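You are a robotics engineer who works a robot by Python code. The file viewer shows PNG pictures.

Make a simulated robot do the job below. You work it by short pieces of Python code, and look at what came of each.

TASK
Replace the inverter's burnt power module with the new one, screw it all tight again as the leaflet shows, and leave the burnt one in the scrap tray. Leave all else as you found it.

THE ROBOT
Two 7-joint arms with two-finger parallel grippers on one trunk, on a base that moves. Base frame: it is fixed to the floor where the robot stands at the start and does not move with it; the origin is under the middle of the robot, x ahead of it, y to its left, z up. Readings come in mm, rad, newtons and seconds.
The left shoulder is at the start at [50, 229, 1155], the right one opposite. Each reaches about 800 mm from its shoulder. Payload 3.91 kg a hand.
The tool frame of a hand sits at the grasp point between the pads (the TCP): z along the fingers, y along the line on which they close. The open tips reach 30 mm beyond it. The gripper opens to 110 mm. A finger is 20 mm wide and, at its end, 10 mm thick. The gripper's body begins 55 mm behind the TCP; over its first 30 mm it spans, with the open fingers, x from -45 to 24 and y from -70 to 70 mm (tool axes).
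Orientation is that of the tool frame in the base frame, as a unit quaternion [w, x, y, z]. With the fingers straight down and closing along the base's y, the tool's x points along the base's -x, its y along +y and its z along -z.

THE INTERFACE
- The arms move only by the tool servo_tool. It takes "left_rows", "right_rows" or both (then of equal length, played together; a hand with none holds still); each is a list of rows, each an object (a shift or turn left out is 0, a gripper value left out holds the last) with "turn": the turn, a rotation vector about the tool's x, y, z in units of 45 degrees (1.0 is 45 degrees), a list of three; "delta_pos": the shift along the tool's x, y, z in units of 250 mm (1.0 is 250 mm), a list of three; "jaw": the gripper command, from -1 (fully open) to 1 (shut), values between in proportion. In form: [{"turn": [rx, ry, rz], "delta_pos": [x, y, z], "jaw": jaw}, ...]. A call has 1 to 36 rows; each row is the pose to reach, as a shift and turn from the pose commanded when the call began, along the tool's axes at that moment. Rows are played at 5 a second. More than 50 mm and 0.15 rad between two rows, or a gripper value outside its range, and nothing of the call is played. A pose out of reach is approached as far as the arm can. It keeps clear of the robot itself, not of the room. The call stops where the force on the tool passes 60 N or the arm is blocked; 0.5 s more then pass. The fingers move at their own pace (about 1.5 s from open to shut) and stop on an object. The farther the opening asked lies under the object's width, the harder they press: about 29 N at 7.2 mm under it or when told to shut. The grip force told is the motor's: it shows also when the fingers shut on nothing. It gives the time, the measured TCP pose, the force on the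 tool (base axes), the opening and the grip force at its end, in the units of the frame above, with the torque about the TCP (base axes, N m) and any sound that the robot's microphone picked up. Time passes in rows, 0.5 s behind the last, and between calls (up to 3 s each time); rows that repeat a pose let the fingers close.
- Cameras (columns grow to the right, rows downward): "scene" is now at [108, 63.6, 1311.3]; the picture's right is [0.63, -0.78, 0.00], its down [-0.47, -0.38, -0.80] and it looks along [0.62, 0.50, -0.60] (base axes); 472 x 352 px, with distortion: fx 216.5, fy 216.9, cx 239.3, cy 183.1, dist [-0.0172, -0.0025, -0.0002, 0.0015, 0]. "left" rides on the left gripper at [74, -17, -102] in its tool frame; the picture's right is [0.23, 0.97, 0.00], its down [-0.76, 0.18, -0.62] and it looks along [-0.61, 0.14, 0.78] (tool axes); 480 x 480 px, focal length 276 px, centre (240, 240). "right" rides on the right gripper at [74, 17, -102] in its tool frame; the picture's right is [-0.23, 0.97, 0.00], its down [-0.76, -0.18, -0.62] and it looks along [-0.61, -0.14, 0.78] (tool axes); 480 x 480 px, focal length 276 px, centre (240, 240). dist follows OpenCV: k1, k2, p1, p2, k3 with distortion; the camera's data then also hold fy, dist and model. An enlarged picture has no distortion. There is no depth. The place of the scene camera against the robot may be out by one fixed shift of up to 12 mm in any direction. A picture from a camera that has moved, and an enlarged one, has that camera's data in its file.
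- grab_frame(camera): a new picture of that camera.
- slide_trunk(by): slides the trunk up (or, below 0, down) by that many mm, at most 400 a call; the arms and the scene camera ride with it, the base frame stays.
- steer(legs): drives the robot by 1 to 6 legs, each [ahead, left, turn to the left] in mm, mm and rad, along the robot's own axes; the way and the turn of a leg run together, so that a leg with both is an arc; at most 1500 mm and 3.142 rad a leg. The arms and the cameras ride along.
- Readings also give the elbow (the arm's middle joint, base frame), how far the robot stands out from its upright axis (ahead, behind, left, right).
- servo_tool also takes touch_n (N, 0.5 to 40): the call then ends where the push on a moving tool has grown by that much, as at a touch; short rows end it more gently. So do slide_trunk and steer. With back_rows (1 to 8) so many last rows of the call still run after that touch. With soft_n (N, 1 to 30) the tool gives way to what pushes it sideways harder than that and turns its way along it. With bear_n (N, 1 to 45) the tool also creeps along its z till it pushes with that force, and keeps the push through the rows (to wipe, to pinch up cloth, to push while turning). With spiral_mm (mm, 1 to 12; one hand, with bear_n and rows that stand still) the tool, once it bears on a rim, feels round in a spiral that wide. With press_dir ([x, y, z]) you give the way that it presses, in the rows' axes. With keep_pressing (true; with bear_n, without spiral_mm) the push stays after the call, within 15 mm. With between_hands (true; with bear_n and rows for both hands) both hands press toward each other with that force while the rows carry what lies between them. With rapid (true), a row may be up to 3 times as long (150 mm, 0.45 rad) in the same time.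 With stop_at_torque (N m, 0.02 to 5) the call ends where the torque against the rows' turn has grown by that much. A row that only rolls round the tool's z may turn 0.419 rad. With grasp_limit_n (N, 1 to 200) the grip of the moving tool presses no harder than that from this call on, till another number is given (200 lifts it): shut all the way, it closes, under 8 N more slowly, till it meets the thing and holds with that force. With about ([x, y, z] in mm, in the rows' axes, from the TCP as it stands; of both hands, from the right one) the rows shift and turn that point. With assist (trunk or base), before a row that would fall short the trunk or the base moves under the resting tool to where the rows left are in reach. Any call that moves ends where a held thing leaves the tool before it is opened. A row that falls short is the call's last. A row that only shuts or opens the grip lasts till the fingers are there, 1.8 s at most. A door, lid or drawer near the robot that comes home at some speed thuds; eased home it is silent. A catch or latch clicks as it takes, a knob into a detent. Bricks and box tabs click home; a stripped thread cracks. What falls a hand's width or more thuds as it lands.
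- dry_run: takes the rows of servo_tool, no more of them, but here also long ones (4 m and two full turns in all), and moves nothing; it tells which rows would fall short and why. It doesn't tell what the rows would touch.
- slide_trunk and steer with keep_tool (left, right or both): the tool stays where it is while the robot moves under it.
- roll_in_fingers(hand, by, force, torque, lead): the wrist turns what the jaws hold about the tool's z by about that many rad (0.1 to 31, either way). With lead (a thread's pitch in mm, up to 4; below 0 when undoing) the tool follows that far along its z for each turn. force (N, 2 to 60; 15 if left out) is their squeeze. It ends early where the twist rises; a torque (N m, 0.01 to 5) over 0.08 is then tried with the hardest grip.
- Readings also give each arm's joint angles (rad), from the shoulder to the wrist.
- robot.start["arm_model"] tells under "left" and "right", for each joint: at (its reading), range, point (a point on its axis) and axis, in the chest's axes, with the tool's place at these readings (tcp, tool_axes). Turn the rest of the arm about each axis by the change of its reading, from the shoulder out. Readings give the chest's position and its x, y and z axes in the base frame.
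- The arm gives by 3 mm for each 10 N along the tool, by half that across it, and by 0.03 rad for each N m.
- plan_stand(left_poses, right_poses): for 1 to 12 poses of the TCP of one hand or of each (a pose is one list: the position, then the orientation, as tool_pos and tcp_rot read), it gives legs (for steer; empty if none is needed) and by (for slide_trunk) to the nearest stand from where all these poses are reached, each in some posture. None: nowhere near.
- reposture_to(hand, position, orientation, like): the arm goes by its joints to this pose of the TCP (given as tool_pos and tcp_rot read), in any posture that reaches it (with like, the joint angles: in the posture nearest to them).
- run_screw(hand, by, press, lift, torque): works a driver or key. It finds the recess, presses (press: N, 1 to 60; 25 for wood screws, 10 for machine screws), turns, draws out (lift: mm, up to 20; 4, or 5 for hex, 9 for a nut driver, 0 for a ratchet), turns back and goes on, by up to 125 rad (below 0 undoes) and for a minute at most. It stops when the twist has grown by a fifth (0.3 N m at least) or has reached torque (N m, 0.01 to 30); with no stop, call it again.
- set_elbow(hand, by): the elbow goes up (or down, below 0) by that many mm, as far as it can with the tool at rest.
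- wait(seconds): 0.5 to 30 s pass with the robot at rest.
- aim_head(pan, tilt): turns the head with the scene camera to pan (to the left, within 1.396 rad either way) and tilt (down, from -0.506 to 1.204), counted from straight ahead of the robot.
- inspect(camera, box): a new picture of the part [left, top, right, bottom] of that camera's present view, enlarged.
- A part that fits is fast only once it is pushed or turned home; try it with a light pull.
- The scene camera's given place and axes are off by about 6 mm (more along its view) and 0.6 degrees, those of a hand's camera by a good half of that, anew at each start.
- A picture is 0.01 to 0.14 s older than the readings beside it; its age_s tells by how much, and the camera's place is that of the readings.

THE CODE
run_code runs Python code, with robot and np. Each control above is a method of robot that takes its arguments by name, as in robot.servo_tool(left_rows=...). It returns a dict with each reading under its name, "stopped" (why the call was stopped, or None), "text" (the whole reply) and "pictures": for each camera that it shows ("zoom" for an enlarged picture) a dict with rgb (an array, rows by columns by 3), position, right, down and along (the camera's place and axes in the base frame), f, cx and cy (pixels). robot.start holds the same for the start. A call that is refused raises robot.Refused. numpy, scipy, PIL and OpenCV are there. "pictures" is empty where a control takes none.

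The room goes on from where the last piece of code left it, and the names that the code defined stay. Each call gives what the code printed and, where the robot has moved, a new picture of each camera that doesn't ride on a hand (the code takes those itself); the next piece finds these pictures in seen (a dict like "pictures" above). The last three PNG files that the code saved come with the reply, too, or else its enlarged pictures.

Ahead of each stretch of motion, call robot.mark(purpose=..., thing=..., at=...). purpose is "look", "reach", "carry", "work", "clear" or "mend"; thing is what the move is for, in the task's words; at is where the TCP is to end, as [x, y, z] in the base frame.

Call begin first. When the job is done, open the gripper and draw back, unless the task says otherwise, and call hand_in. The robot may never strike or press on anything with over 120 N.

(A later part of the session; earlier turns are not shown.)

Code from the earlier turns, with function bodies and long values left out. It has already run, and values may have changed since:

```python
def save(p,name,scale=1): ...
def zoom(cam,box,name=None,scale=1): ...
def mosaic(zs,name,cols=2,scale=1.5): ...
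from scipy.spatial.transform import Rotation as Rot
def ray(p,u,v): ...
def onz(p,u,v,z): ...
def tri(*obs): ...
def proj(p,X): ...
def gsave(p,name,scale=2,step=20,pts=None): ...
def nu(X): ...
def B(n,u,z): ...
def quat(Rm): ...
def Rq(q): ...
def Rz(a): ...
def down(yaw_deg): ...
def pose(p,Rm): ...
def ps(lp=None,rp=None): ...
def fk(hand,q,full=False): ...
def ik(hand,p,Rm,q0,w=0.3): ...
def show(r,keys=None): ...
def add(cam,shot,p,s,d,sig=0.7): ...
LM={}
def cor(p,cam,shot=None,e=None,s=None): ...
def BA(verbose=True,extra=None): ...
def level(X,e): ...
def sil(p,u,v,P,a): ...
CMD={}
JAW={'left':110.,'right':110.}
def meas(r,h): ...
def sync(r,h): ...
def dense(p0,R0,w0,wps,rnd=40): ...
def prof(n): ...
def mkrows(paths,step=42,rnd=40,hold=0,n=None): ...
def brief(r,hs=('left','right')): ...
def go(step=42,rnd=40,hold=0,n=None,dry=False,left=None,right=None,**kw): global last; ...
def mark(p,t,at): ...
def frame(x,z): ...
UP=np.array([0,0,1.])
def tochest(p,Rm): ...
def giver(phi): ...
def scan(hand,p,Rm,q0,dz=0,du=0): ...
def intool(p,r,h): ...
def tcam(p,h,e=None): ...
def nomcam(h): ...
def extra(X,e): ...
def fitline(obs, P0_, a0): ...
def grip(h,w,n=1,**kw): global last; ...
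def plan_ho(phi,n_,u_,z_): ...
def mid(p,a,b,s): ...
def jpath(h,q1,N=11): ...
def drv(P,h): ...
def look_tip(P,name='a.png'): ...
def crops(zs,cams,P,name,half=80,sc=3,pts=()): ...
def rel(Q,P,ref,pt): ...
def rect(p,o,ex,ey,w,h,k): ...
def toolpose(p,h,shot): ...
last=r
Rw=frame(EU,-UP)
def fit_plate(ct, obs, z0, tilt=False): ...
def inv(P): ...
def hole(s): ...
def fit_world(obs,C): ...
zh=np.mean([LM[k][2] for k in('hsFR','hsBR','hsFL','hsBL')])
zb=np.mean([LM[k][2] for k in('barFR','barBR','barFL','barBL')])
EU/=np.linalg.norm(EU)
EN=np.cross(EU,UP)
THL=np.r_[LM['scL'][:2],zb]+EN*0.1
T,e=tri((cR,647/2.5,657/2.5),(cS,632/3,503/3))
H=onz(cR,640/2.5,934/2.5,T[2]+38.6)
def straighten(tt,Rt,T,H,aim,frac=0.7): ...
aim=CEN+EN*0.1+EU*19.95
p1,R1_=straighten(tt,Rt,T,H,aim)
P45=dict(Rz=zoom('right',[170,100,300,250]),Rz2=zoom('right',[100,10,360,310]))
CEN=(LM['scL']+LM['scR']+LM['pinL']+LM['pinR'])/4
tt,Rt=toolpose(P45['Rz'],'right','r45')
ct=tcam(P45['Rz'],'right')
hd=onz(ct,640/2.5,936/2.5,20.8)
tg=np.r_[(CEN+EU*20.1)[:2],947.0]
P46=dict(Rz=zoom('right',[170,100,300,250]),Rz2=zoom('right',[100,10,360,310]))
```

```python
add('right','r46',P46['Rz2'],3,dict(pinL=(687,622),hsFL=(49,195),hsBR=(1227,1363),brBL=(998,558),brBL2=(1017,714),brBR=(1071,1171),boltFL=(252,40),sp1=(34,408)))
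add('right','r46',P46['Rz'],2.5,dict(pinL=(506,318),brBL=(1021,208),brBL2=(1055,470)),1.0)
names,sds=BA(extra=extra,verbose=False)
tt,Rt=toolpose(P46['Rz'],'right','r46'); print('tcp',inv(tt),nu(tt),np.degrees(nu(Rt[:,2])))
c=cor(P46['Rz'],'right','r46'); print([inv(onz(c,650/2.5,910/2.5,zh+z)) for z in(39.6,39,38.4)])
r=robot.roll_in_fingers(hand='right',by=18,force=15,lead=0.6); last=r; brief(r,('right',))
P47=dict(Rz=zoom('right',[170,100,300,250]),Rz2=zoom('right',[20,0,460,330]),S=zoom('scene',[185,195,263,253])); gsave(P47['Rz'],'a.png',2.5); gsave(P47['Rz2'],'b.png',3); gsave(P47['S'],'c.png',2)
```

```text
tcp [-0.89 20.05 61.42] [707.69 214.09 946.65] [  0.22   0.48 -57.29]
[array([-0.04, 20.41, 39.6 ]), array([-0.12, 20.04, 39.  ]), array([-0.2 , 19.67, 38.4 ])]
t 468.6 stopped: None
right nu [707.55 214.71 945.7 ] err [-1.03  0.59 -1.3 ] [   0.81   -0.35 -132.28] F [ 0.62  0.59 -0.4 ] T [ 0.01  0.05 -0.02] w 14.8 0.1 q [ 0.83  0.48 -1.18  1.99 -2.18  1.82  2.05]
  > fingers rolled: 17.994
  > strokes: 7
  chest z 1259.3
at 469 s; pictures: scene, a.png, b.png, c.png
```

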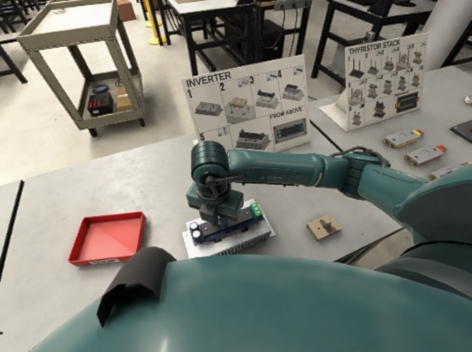

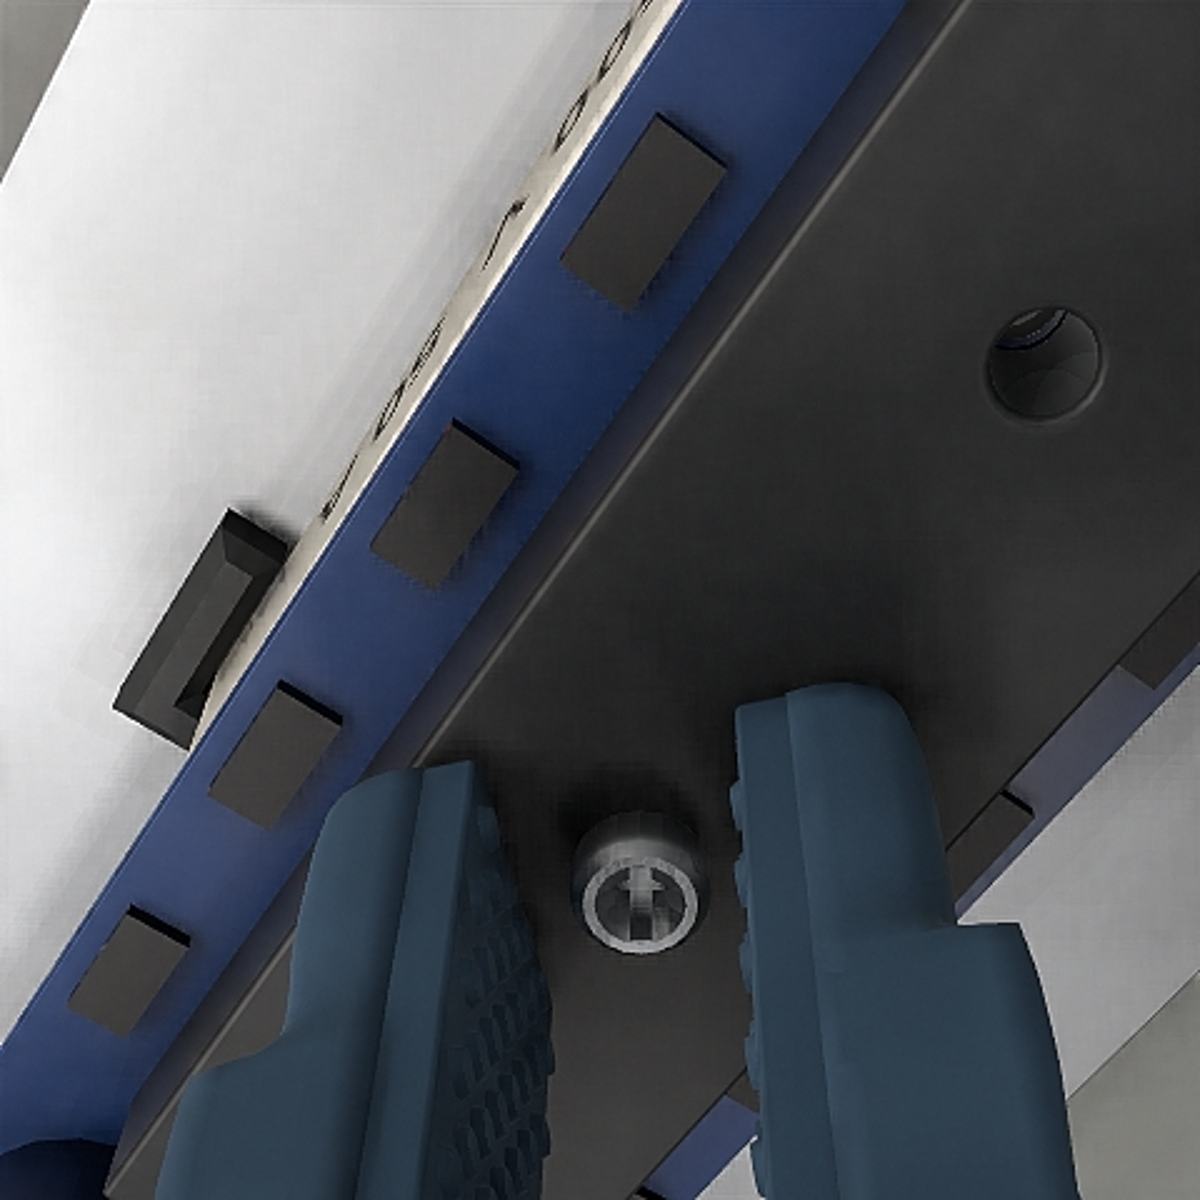

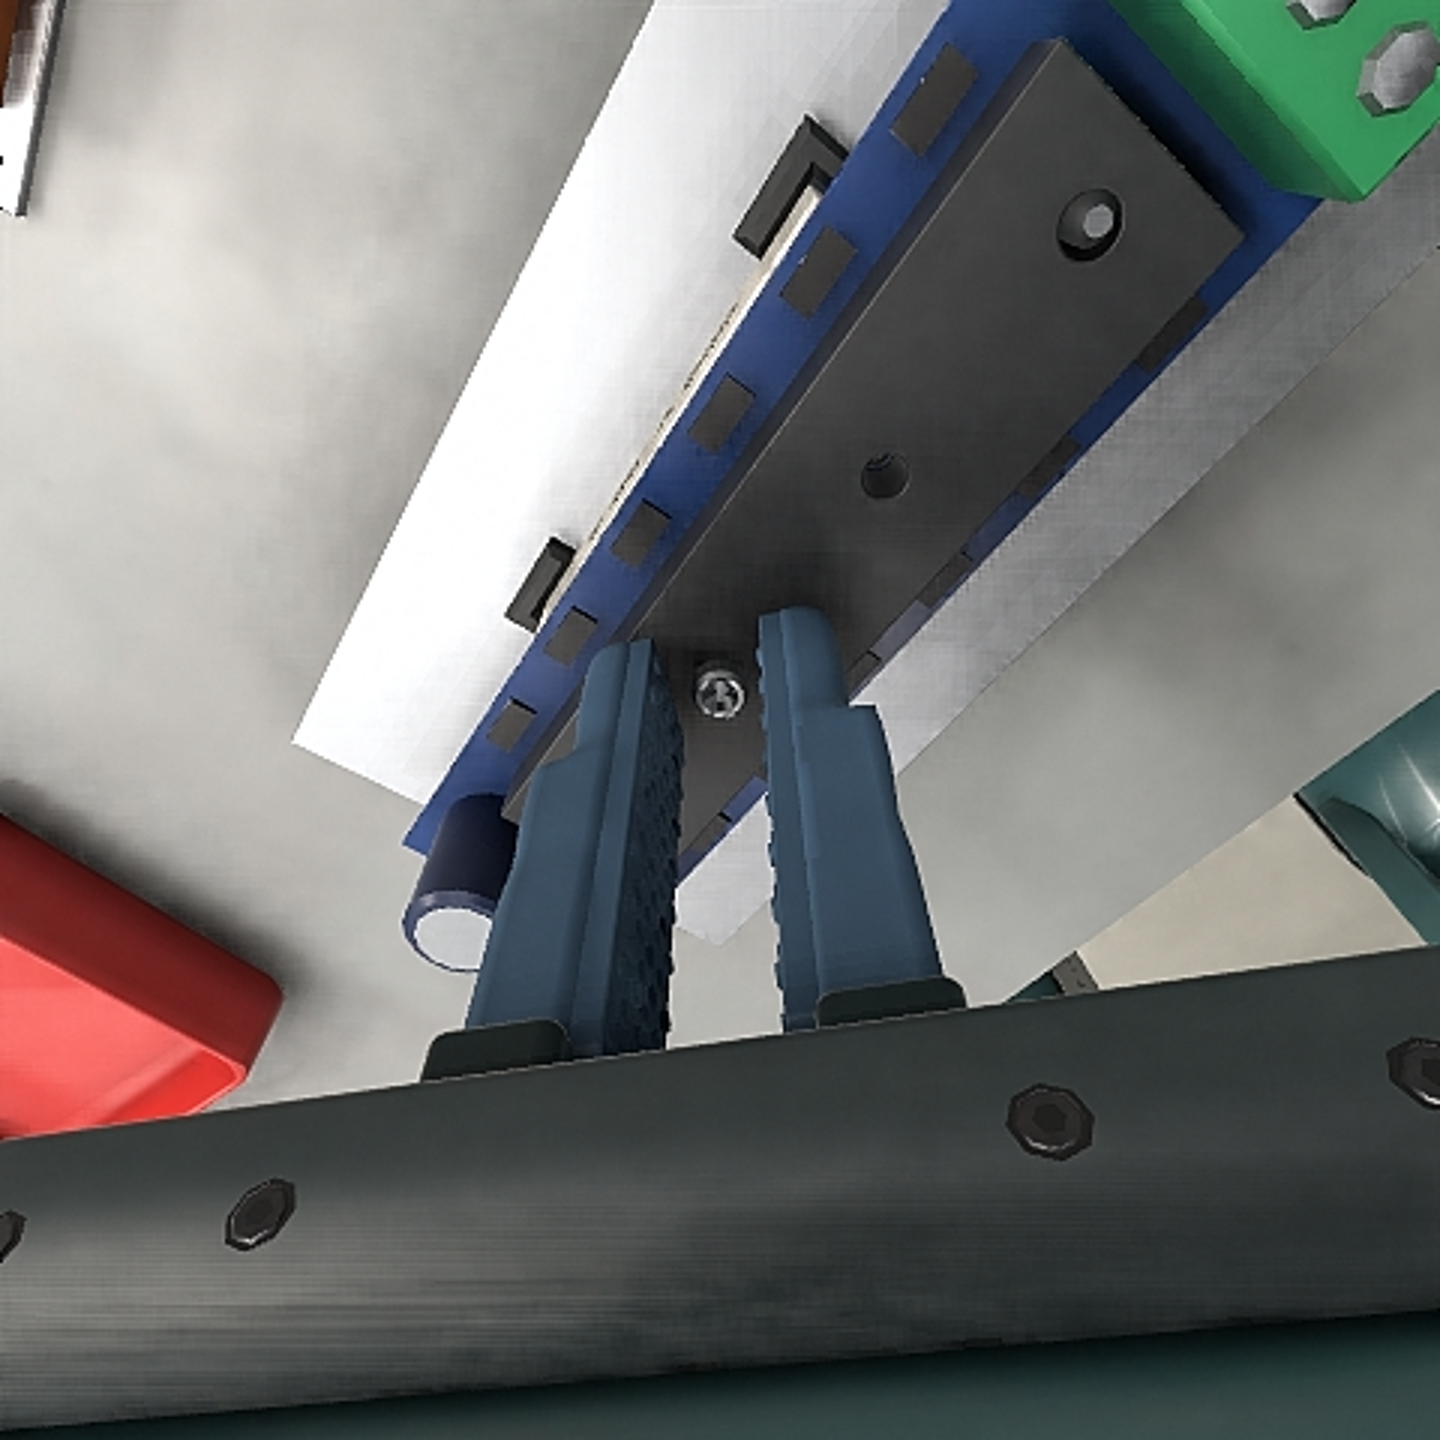

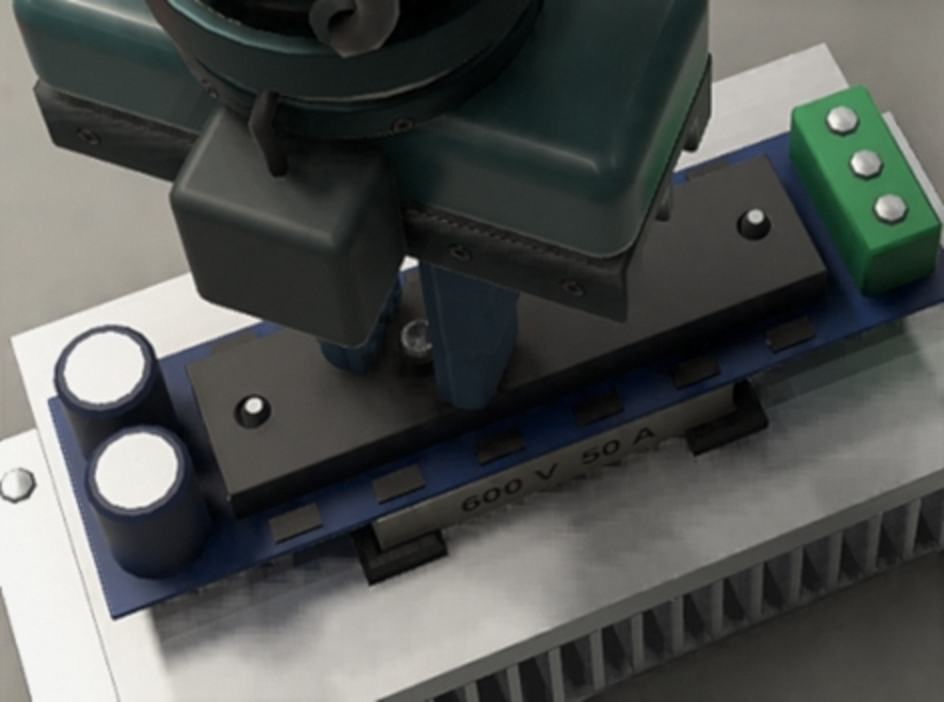

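```python
sync(last,'right'); JAW['right']=14.8
print(nu(CMD['right'][0]))
zr=zoom('right',[170,100,300,250]); zs=zoom('scene',[185,195,263,253])
pts=[np.r_[LM['scL'][:2],zh+h] for h in (34.4,39)]
gsave(cor(zr,'right'),'a.png',2,pts=pts); gsave(cor(zs,'scene'),'b.png',2,pts=pts)
print(zr['rgb'].shape, zs['rgb'].shape)
print(P47.keys())
```

```text
[707.55 214.71 945.7 ]
(480, 480, 3) (351, 472, 3)
dict_keys(['Rz', 'Rz2', 'S'])
at 469 s; pictures: a.png, b.png
```

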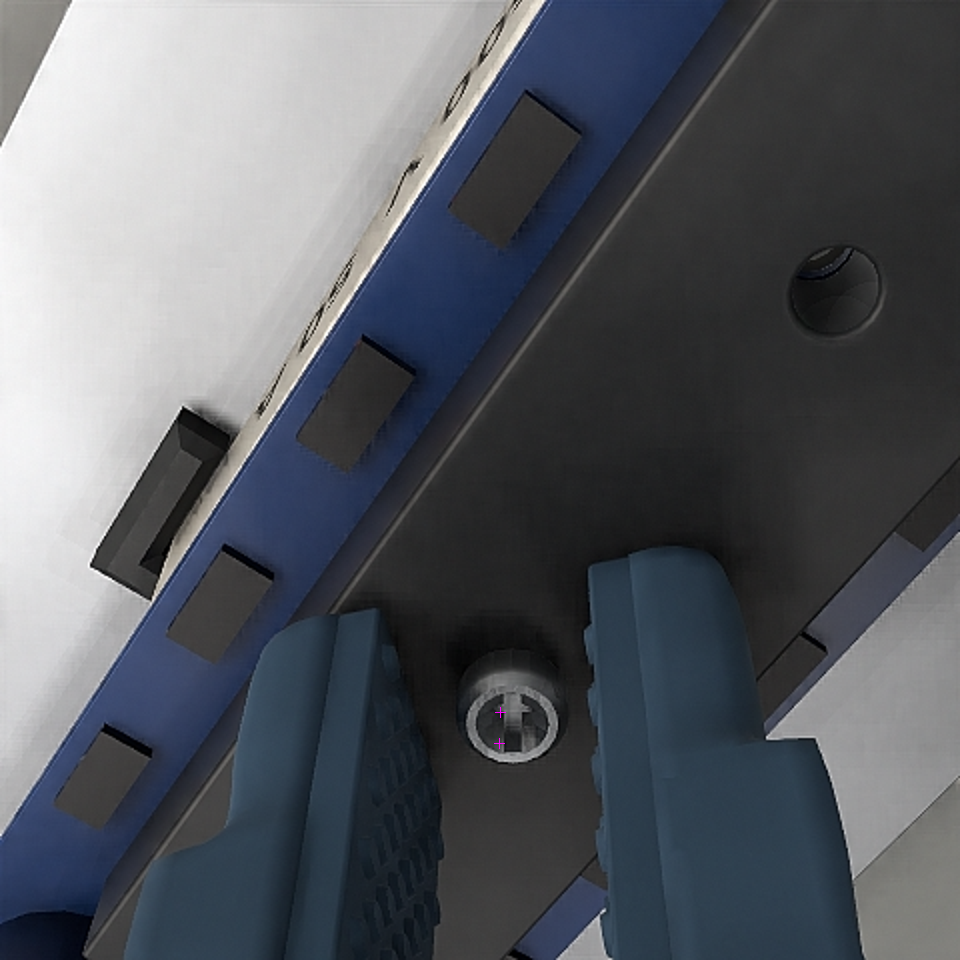

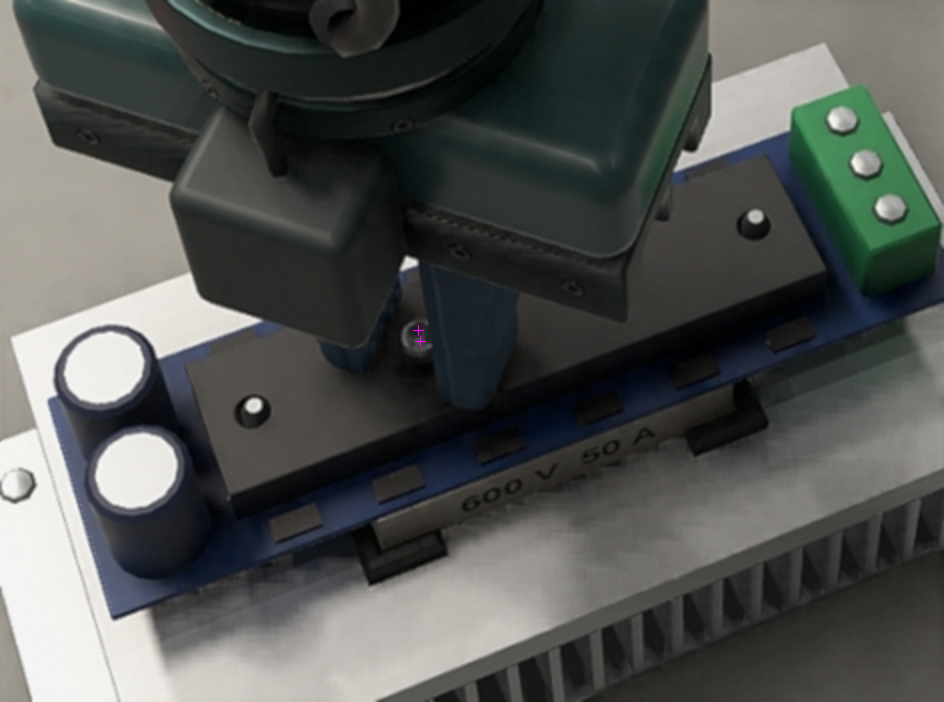

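```python
fs=robot.grab_frame(camera='scene')['pictures']['scene']; save(fs,'a.png',2)
print(proj(cor(fs,'scene'),LM['leafL']), nu(LM['leafL']))
```

```text
[207.54 174.46] [942.01 175.5  841.54]
at 469 s; pictures: a.png
```

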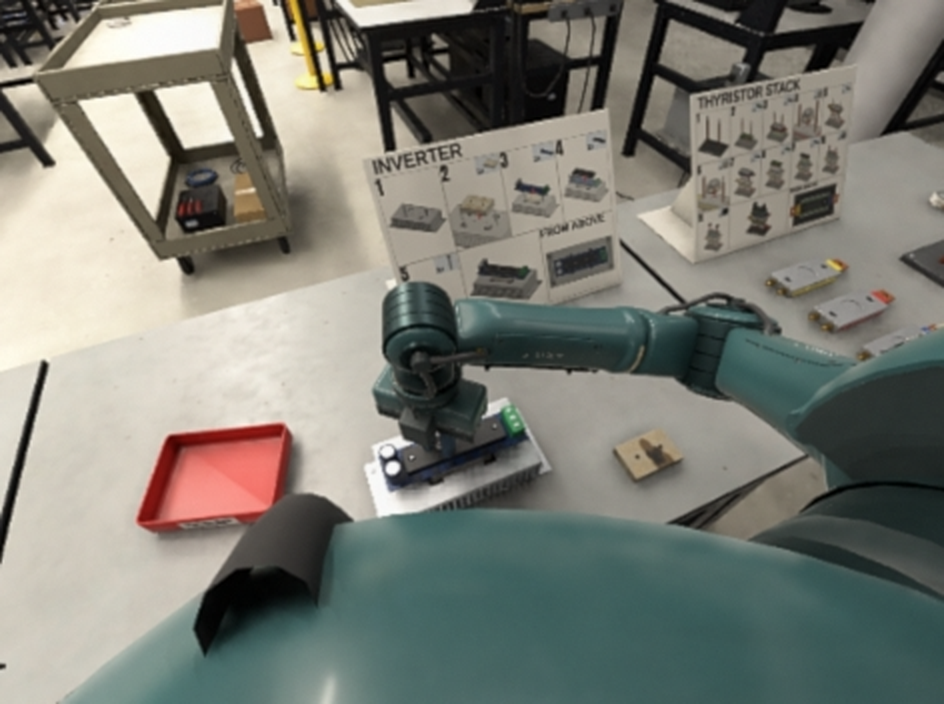

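```python
z=zoom('scene',[178,52,318,156],'a.png',2.5)
z=zoom('scene',[190,112,268,170],'b.png',2)
```

```text
at 469 s; pictures: a.png, b.png
```

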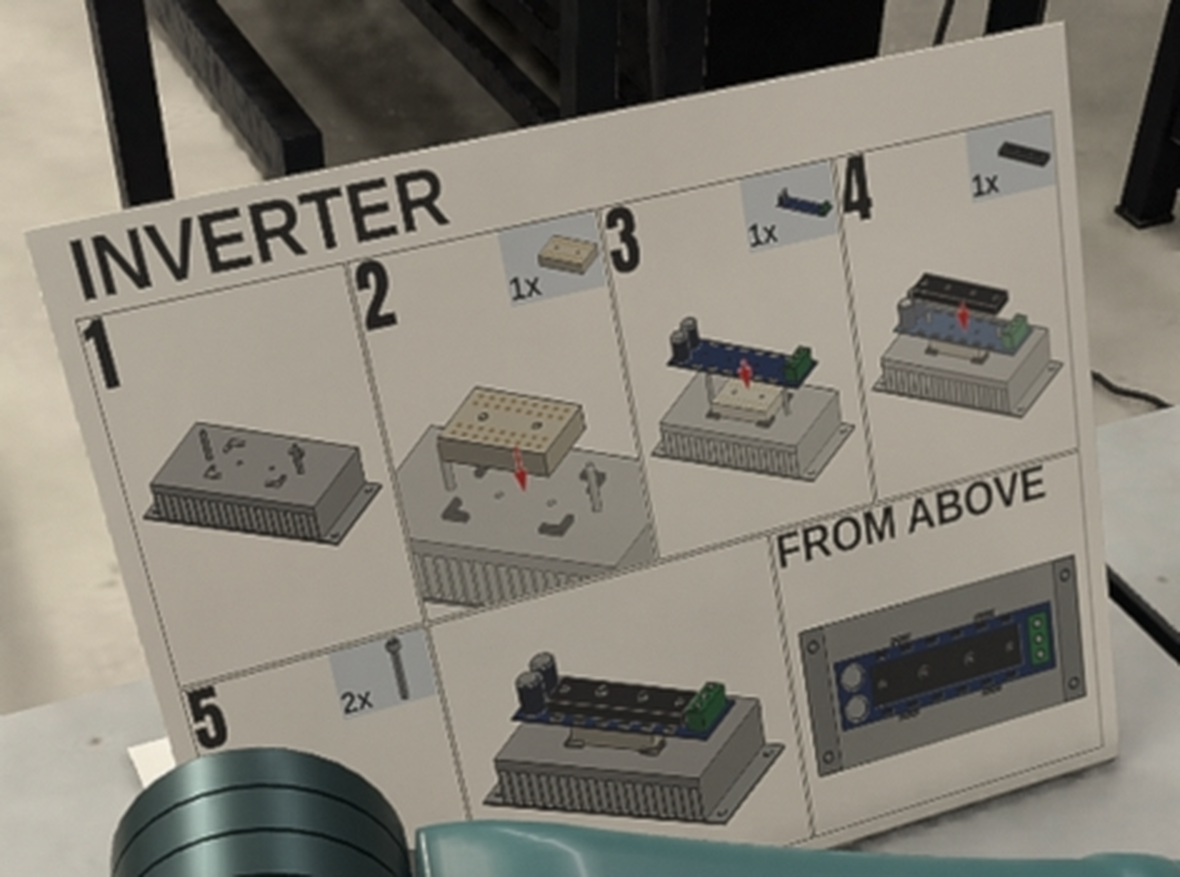

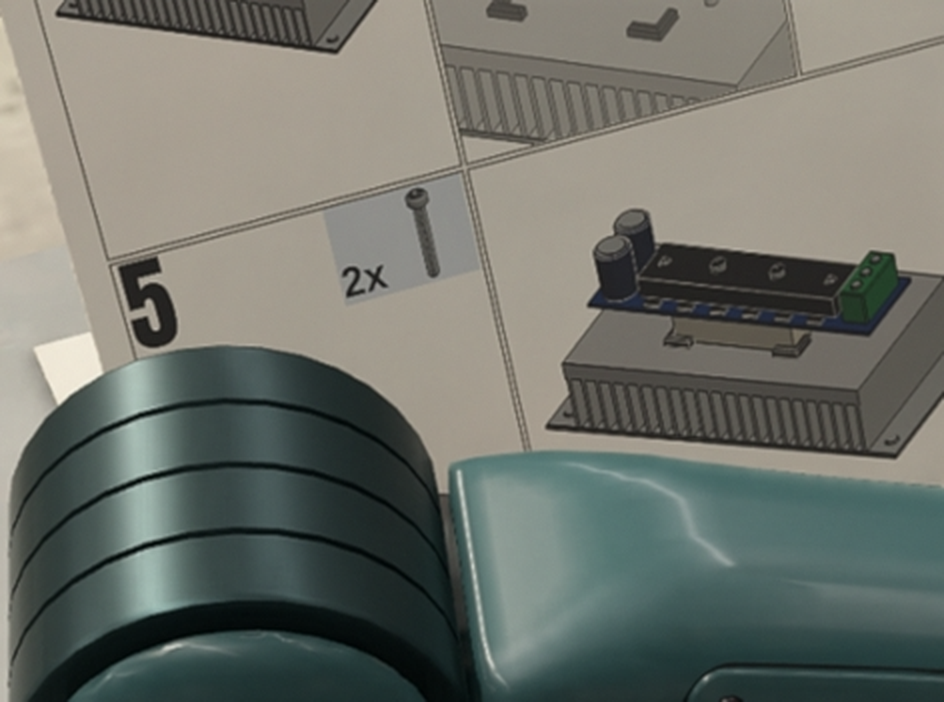

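```python
mark('work','left screw',CMD['right'][0])
r=robot.roll_in_fingers(hand='right',by=12.5,force=15,lead=0.2); last=r
brief(r,('right',)); sync(r,'right'); JAW['right']=r['right_grip_width']
zr=zoom('right',[170,100,300,250]); zs=zoom('scene',[185,195,263,253])
gsave(cor(zr,'right'),'a.png',2,pts=pts); gsave(cor(zs,'scene'),'b.png',2,pts=pts)
print(np.degrees(Rot.from_matrix(CMD['right'][1]@Rw.T).as_rotvec()))
```

```text
t 509.8 stopped: None
right nu [707.82 214.8  945.7 ] err [0.27 0.09 0.  ] [-0.44  0.3   3.13] F [ 0.53  0.41 -0.8 ] T [0. 0. 0.] w 14.8 0.0 q [ 0.85  0.48 -1.19  1.99 -2.17  1.81  2.  ]
  > fingers rolled: 12.497
  > strokes: 5
  chest z 1259.3
[   0.25   -0.67 -129.16]
at 510 s; pictures: scene, a.png, b.png
```

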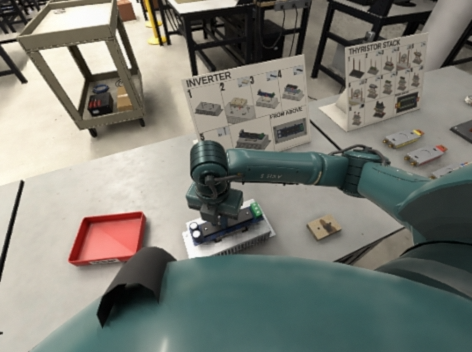

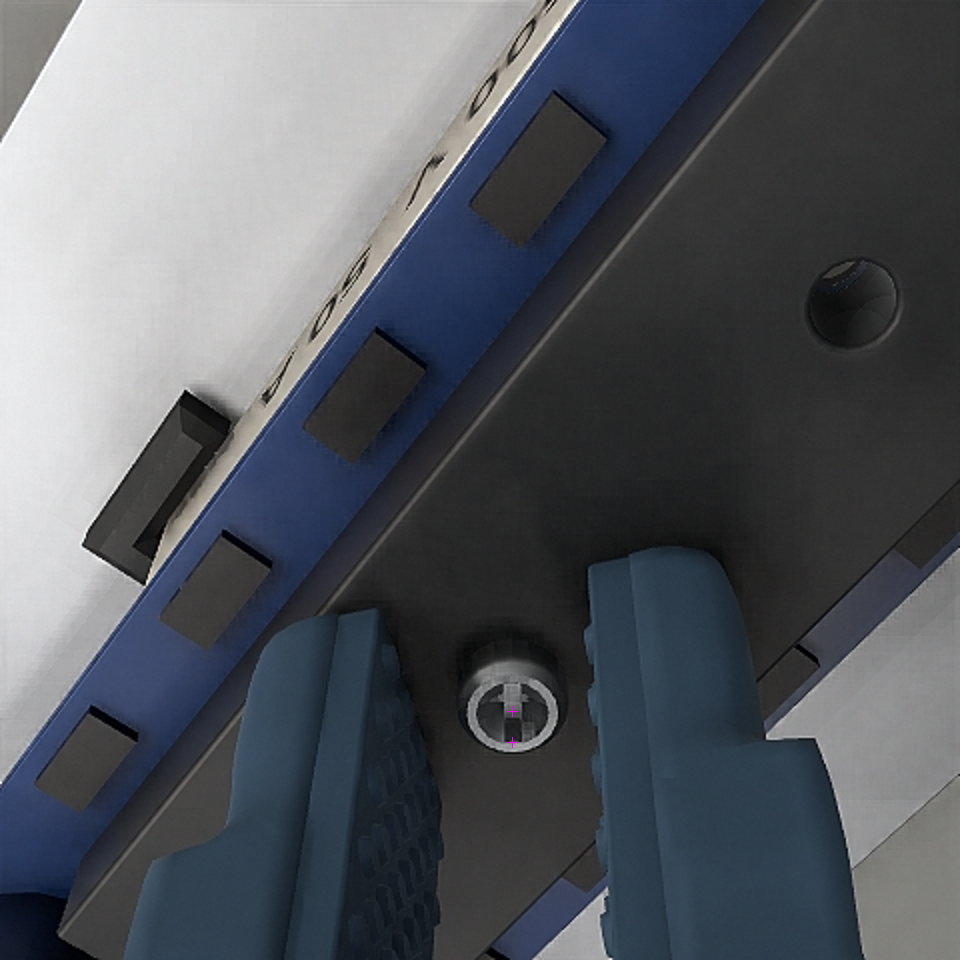

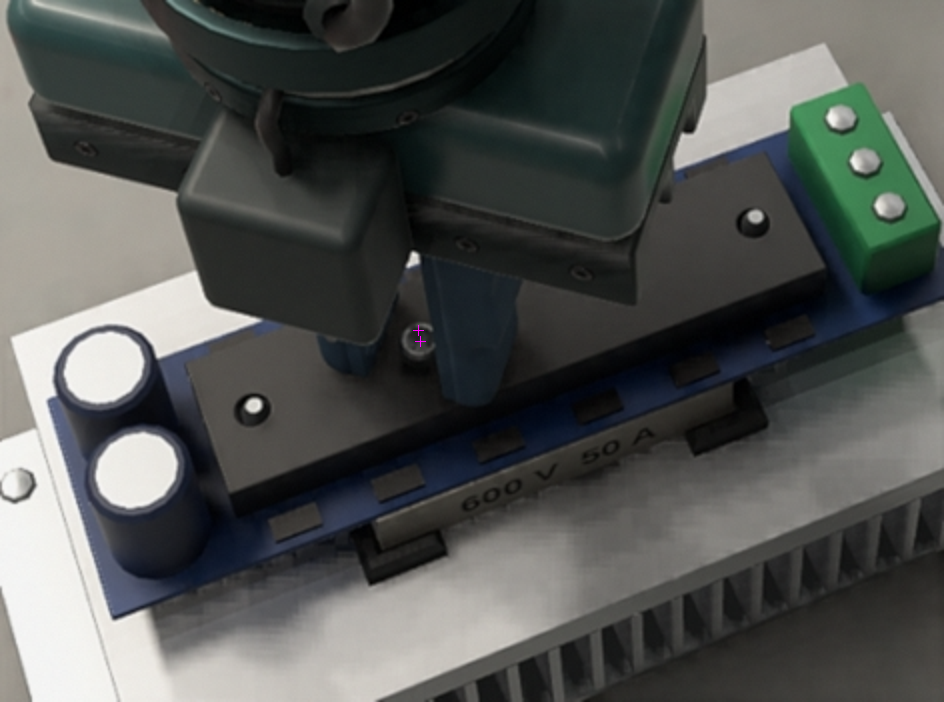

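```python
p0,R0=CMD['right']
hd=LM['hdR']
Pg=np.r_[hd[:2],906.2]
Rm_=Rot.from_rotvec(UP*np.radians(-55)).as_matrix()@Rw
way=[(p0+UP*32,R0,15),(B(790,196,992),Rm_,16),(Pg+UP*50,Rw,16),(Pg+UP*16,Rw,16)]
go(right=way,dry=True)
mark('reach','right screw',Pg)
r=go(right=way,step=36)
P48=dict(Rz=zoom('right',[170,100,300,250]),Rz2=zoom('right',[100,10,360,310]),S=zoom('scene',[175,160,253,218]))
gsave(cor(P48['Rz'],'right'),'a.png',2,pts=[hd,LM['hL']]); gsave(cor(P48['S'],'scene'),'b.png',2,pts=[hd,LM['hL']])
```

```text
22 rows: every row is in reach
t 515.3 stopped: None
right nu [866.71 170.22 922.  ] err [-0.96 -2.65 -0.2 ] [-0.06 -0.1  -0.07] F [ 0.09 -0.27 -0.2 ] T [-0.    0.01 -0.02] w 16.0 0.0 q [ 1.22  0.42 -1.49  1.33 -1.87  1.43 -0.65]
  > right joints allow a turn about the tool's z of: [4.014, -2.269]
  chest z 1259.8
at 515 s; pictures: scene, a.png, b.png
```

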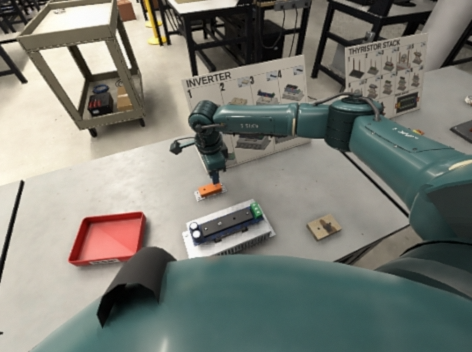

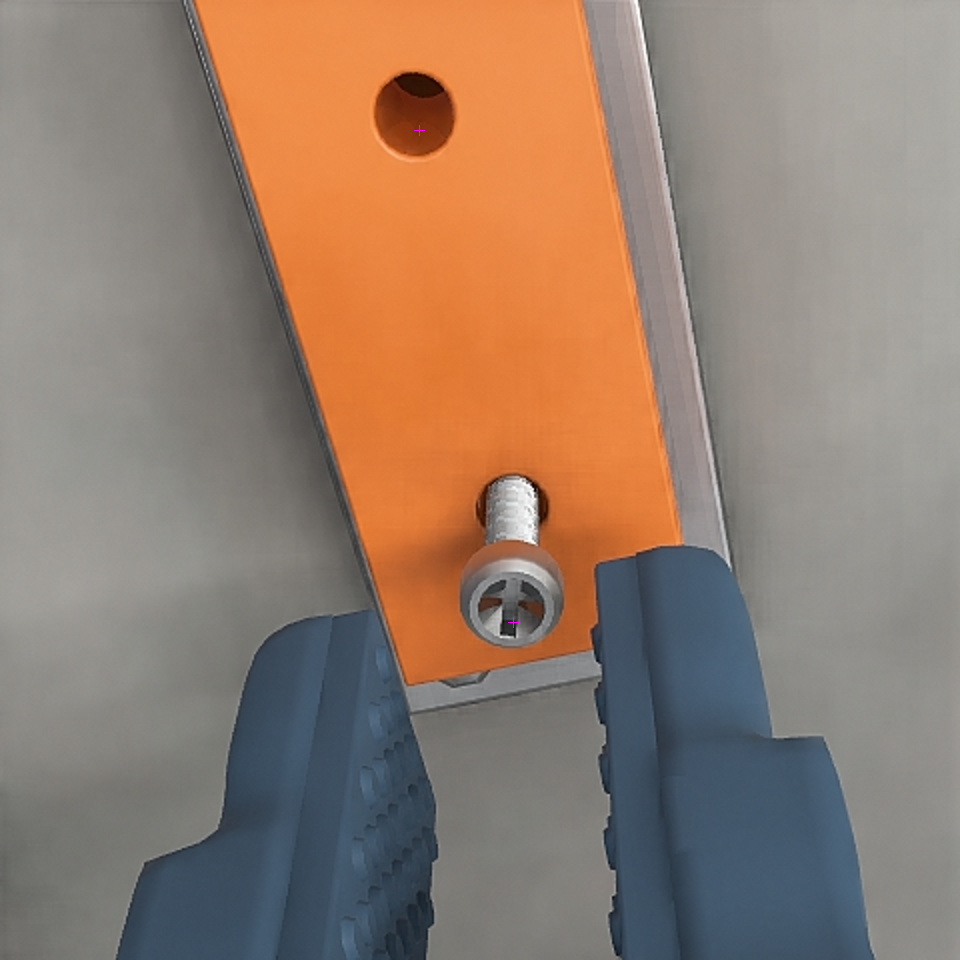

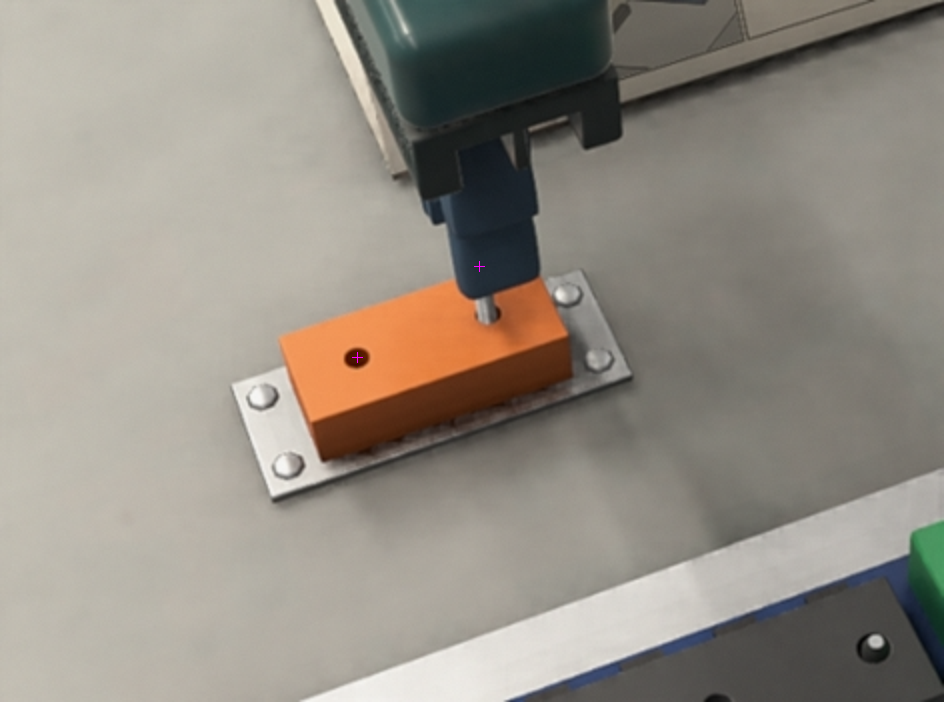

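```python
add('right','s48',P48['Rz'],2,{'hL':(415,116),'hR':(512.5,506),'hdR':(512,609)})
BA(extra=extra,verbose=False)
tt,Rt=toolpose(P48['Rz'],'right','s48')
print('tcp cam',nu(tt),'read',nu(meas(last,'right')[0]),np.degrees(Rot.from_matrix(Rt@Rw.T).as_rotvec()))
print('hdR',nu(LM['hdR']),'hR',nu(LM['hR']),'in tool',Rt.T@(LM['hdR']-tt),Rt.T@(LM['hR']-tt))
```

```text
tcp cam [867.41 171.7  922.27] read [866.71 170.22 922.  ] [ 0.02 -0.18 -0.21]
hdR [867.79 172.78 882.86] hR [867.82 172.54 862.73] in tool [ 1.12  0.23 39.41] [ 0.9   0.21 59.54]
at 515 s; pictures: none, as the robot has not moved
```

```python
CMD['right']=(tt,Rt)
Pg=np.r_[LM['hdR'][:2],906.2]
mark('reach','right screw',Pg)
r=go(right=[(Pg+UP*8,Rw,16),(Pg,Rw,16)],n=3)
r=grip('right',0,grasp_limit_n=15)
z1=zoom('right',[170,100,300,250],'a.png',2)
```

```text
t 516.3 stopped: None
right nu [867.44 172.64 906.  ] err [-0.35 -0.14 -0.2 ] [-0.06 -0.1  -0.07] F [-0.45  0.22  0.3 ] T [-0.    0.02 -0.02] w 16.0 0.1 q [ 1.19  0.41 -1.5   1.29 -1.88  1.4  -0.67]
  > right joints allow a turn about the tool's z of: [4.014, -2.269]
  chest z 1259.8
t 517.1 stopped: None
right nu [869.5  172.08 906.4 ] err [ 1.71 -0.7   0.2 ] [-0.06 -0.1  -0.07] F [-0.01  0.67  1.2 ] T [0.04 0.03 0.02] w 8.2 19.9 q [ 1.2   0.41 -1.5   1.29 -1.88  1.4  -0.66]
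  > right joints allow a turn about the tool's z of: [4.014, -2.269]
  chest z 1259.8
at 517 s; pictures: scene, a.png
```

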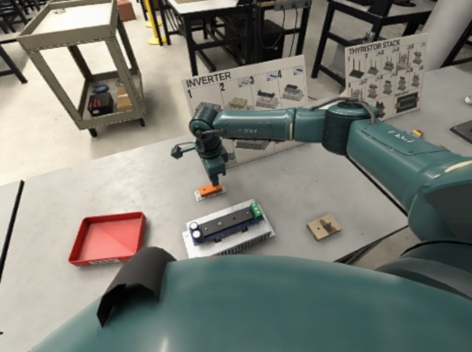

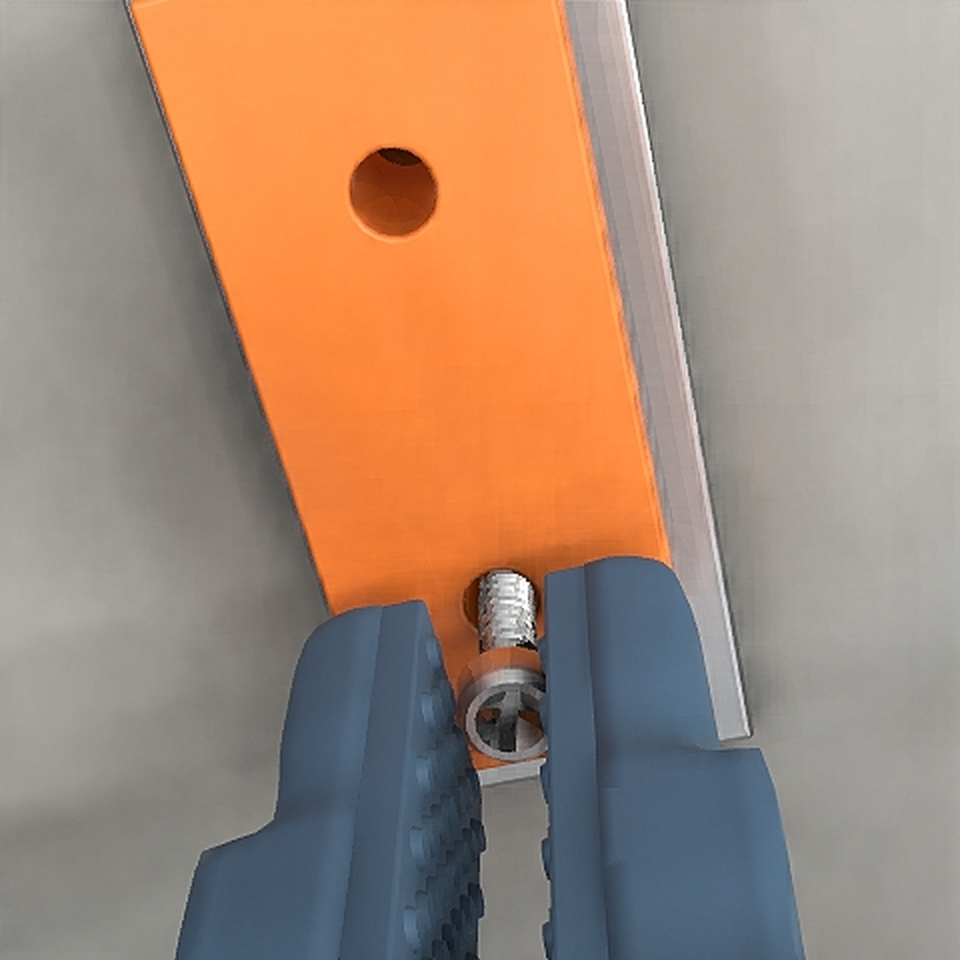

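```python
aimR=CEN+EN*0.1-EU*20.1
Ph=np.r_[aimR[:2],zb+68]
way=[(Pg+UP*27,Rw,0),(B(850,173,975),Rw,0),(B(790,174,997),Rw,0),(Ph+UP*12,Rw,0),(Ph,Rw,0)]
mark('carry','right screw',np.r_[aimR[:2],946])
r=go(right=way,step=26,rnd=20,hold=1)
P49=dict(Rz=zoom('right',[170,100,300,250]),Rz2=zoom('right',[100,10,360,310]),S=zoom('scene',[185,195,263,253]))
hole=np.r_[aimR[:2],zb]
gsave(cor(P49['Rz'],'right'),'a.png',2.5,pts=[hole]); gsave(cor(P49['Rz2'],'right'),'b.png',3,pts=[LM[k] for k in('pinL','pinR','hsBL','hsFL','capB','capF','scL')]); gsave(cor(P49['S'],'scene'),'c.png',3,pts=[hole])
```

```text
t 519.7 stopped: None
right nu [706.46 173.99 983.2 ] err [-1.29  0.07 -0.43] [-0.06 -0.1  -0.07] F [-0.04 -0.09 -1.  ] T [-0.01  0.    0.01] w 8.1 19.9 q [ 1.22  0.68 -1.48  2.1  -1.88  1.59 -0.17]
  > right joints allow a turn about the tool's z of: [3.316, -2.793]
  chest z 1259.8
at 520 s; pictures: scene, a.png, b.png, c.png
```

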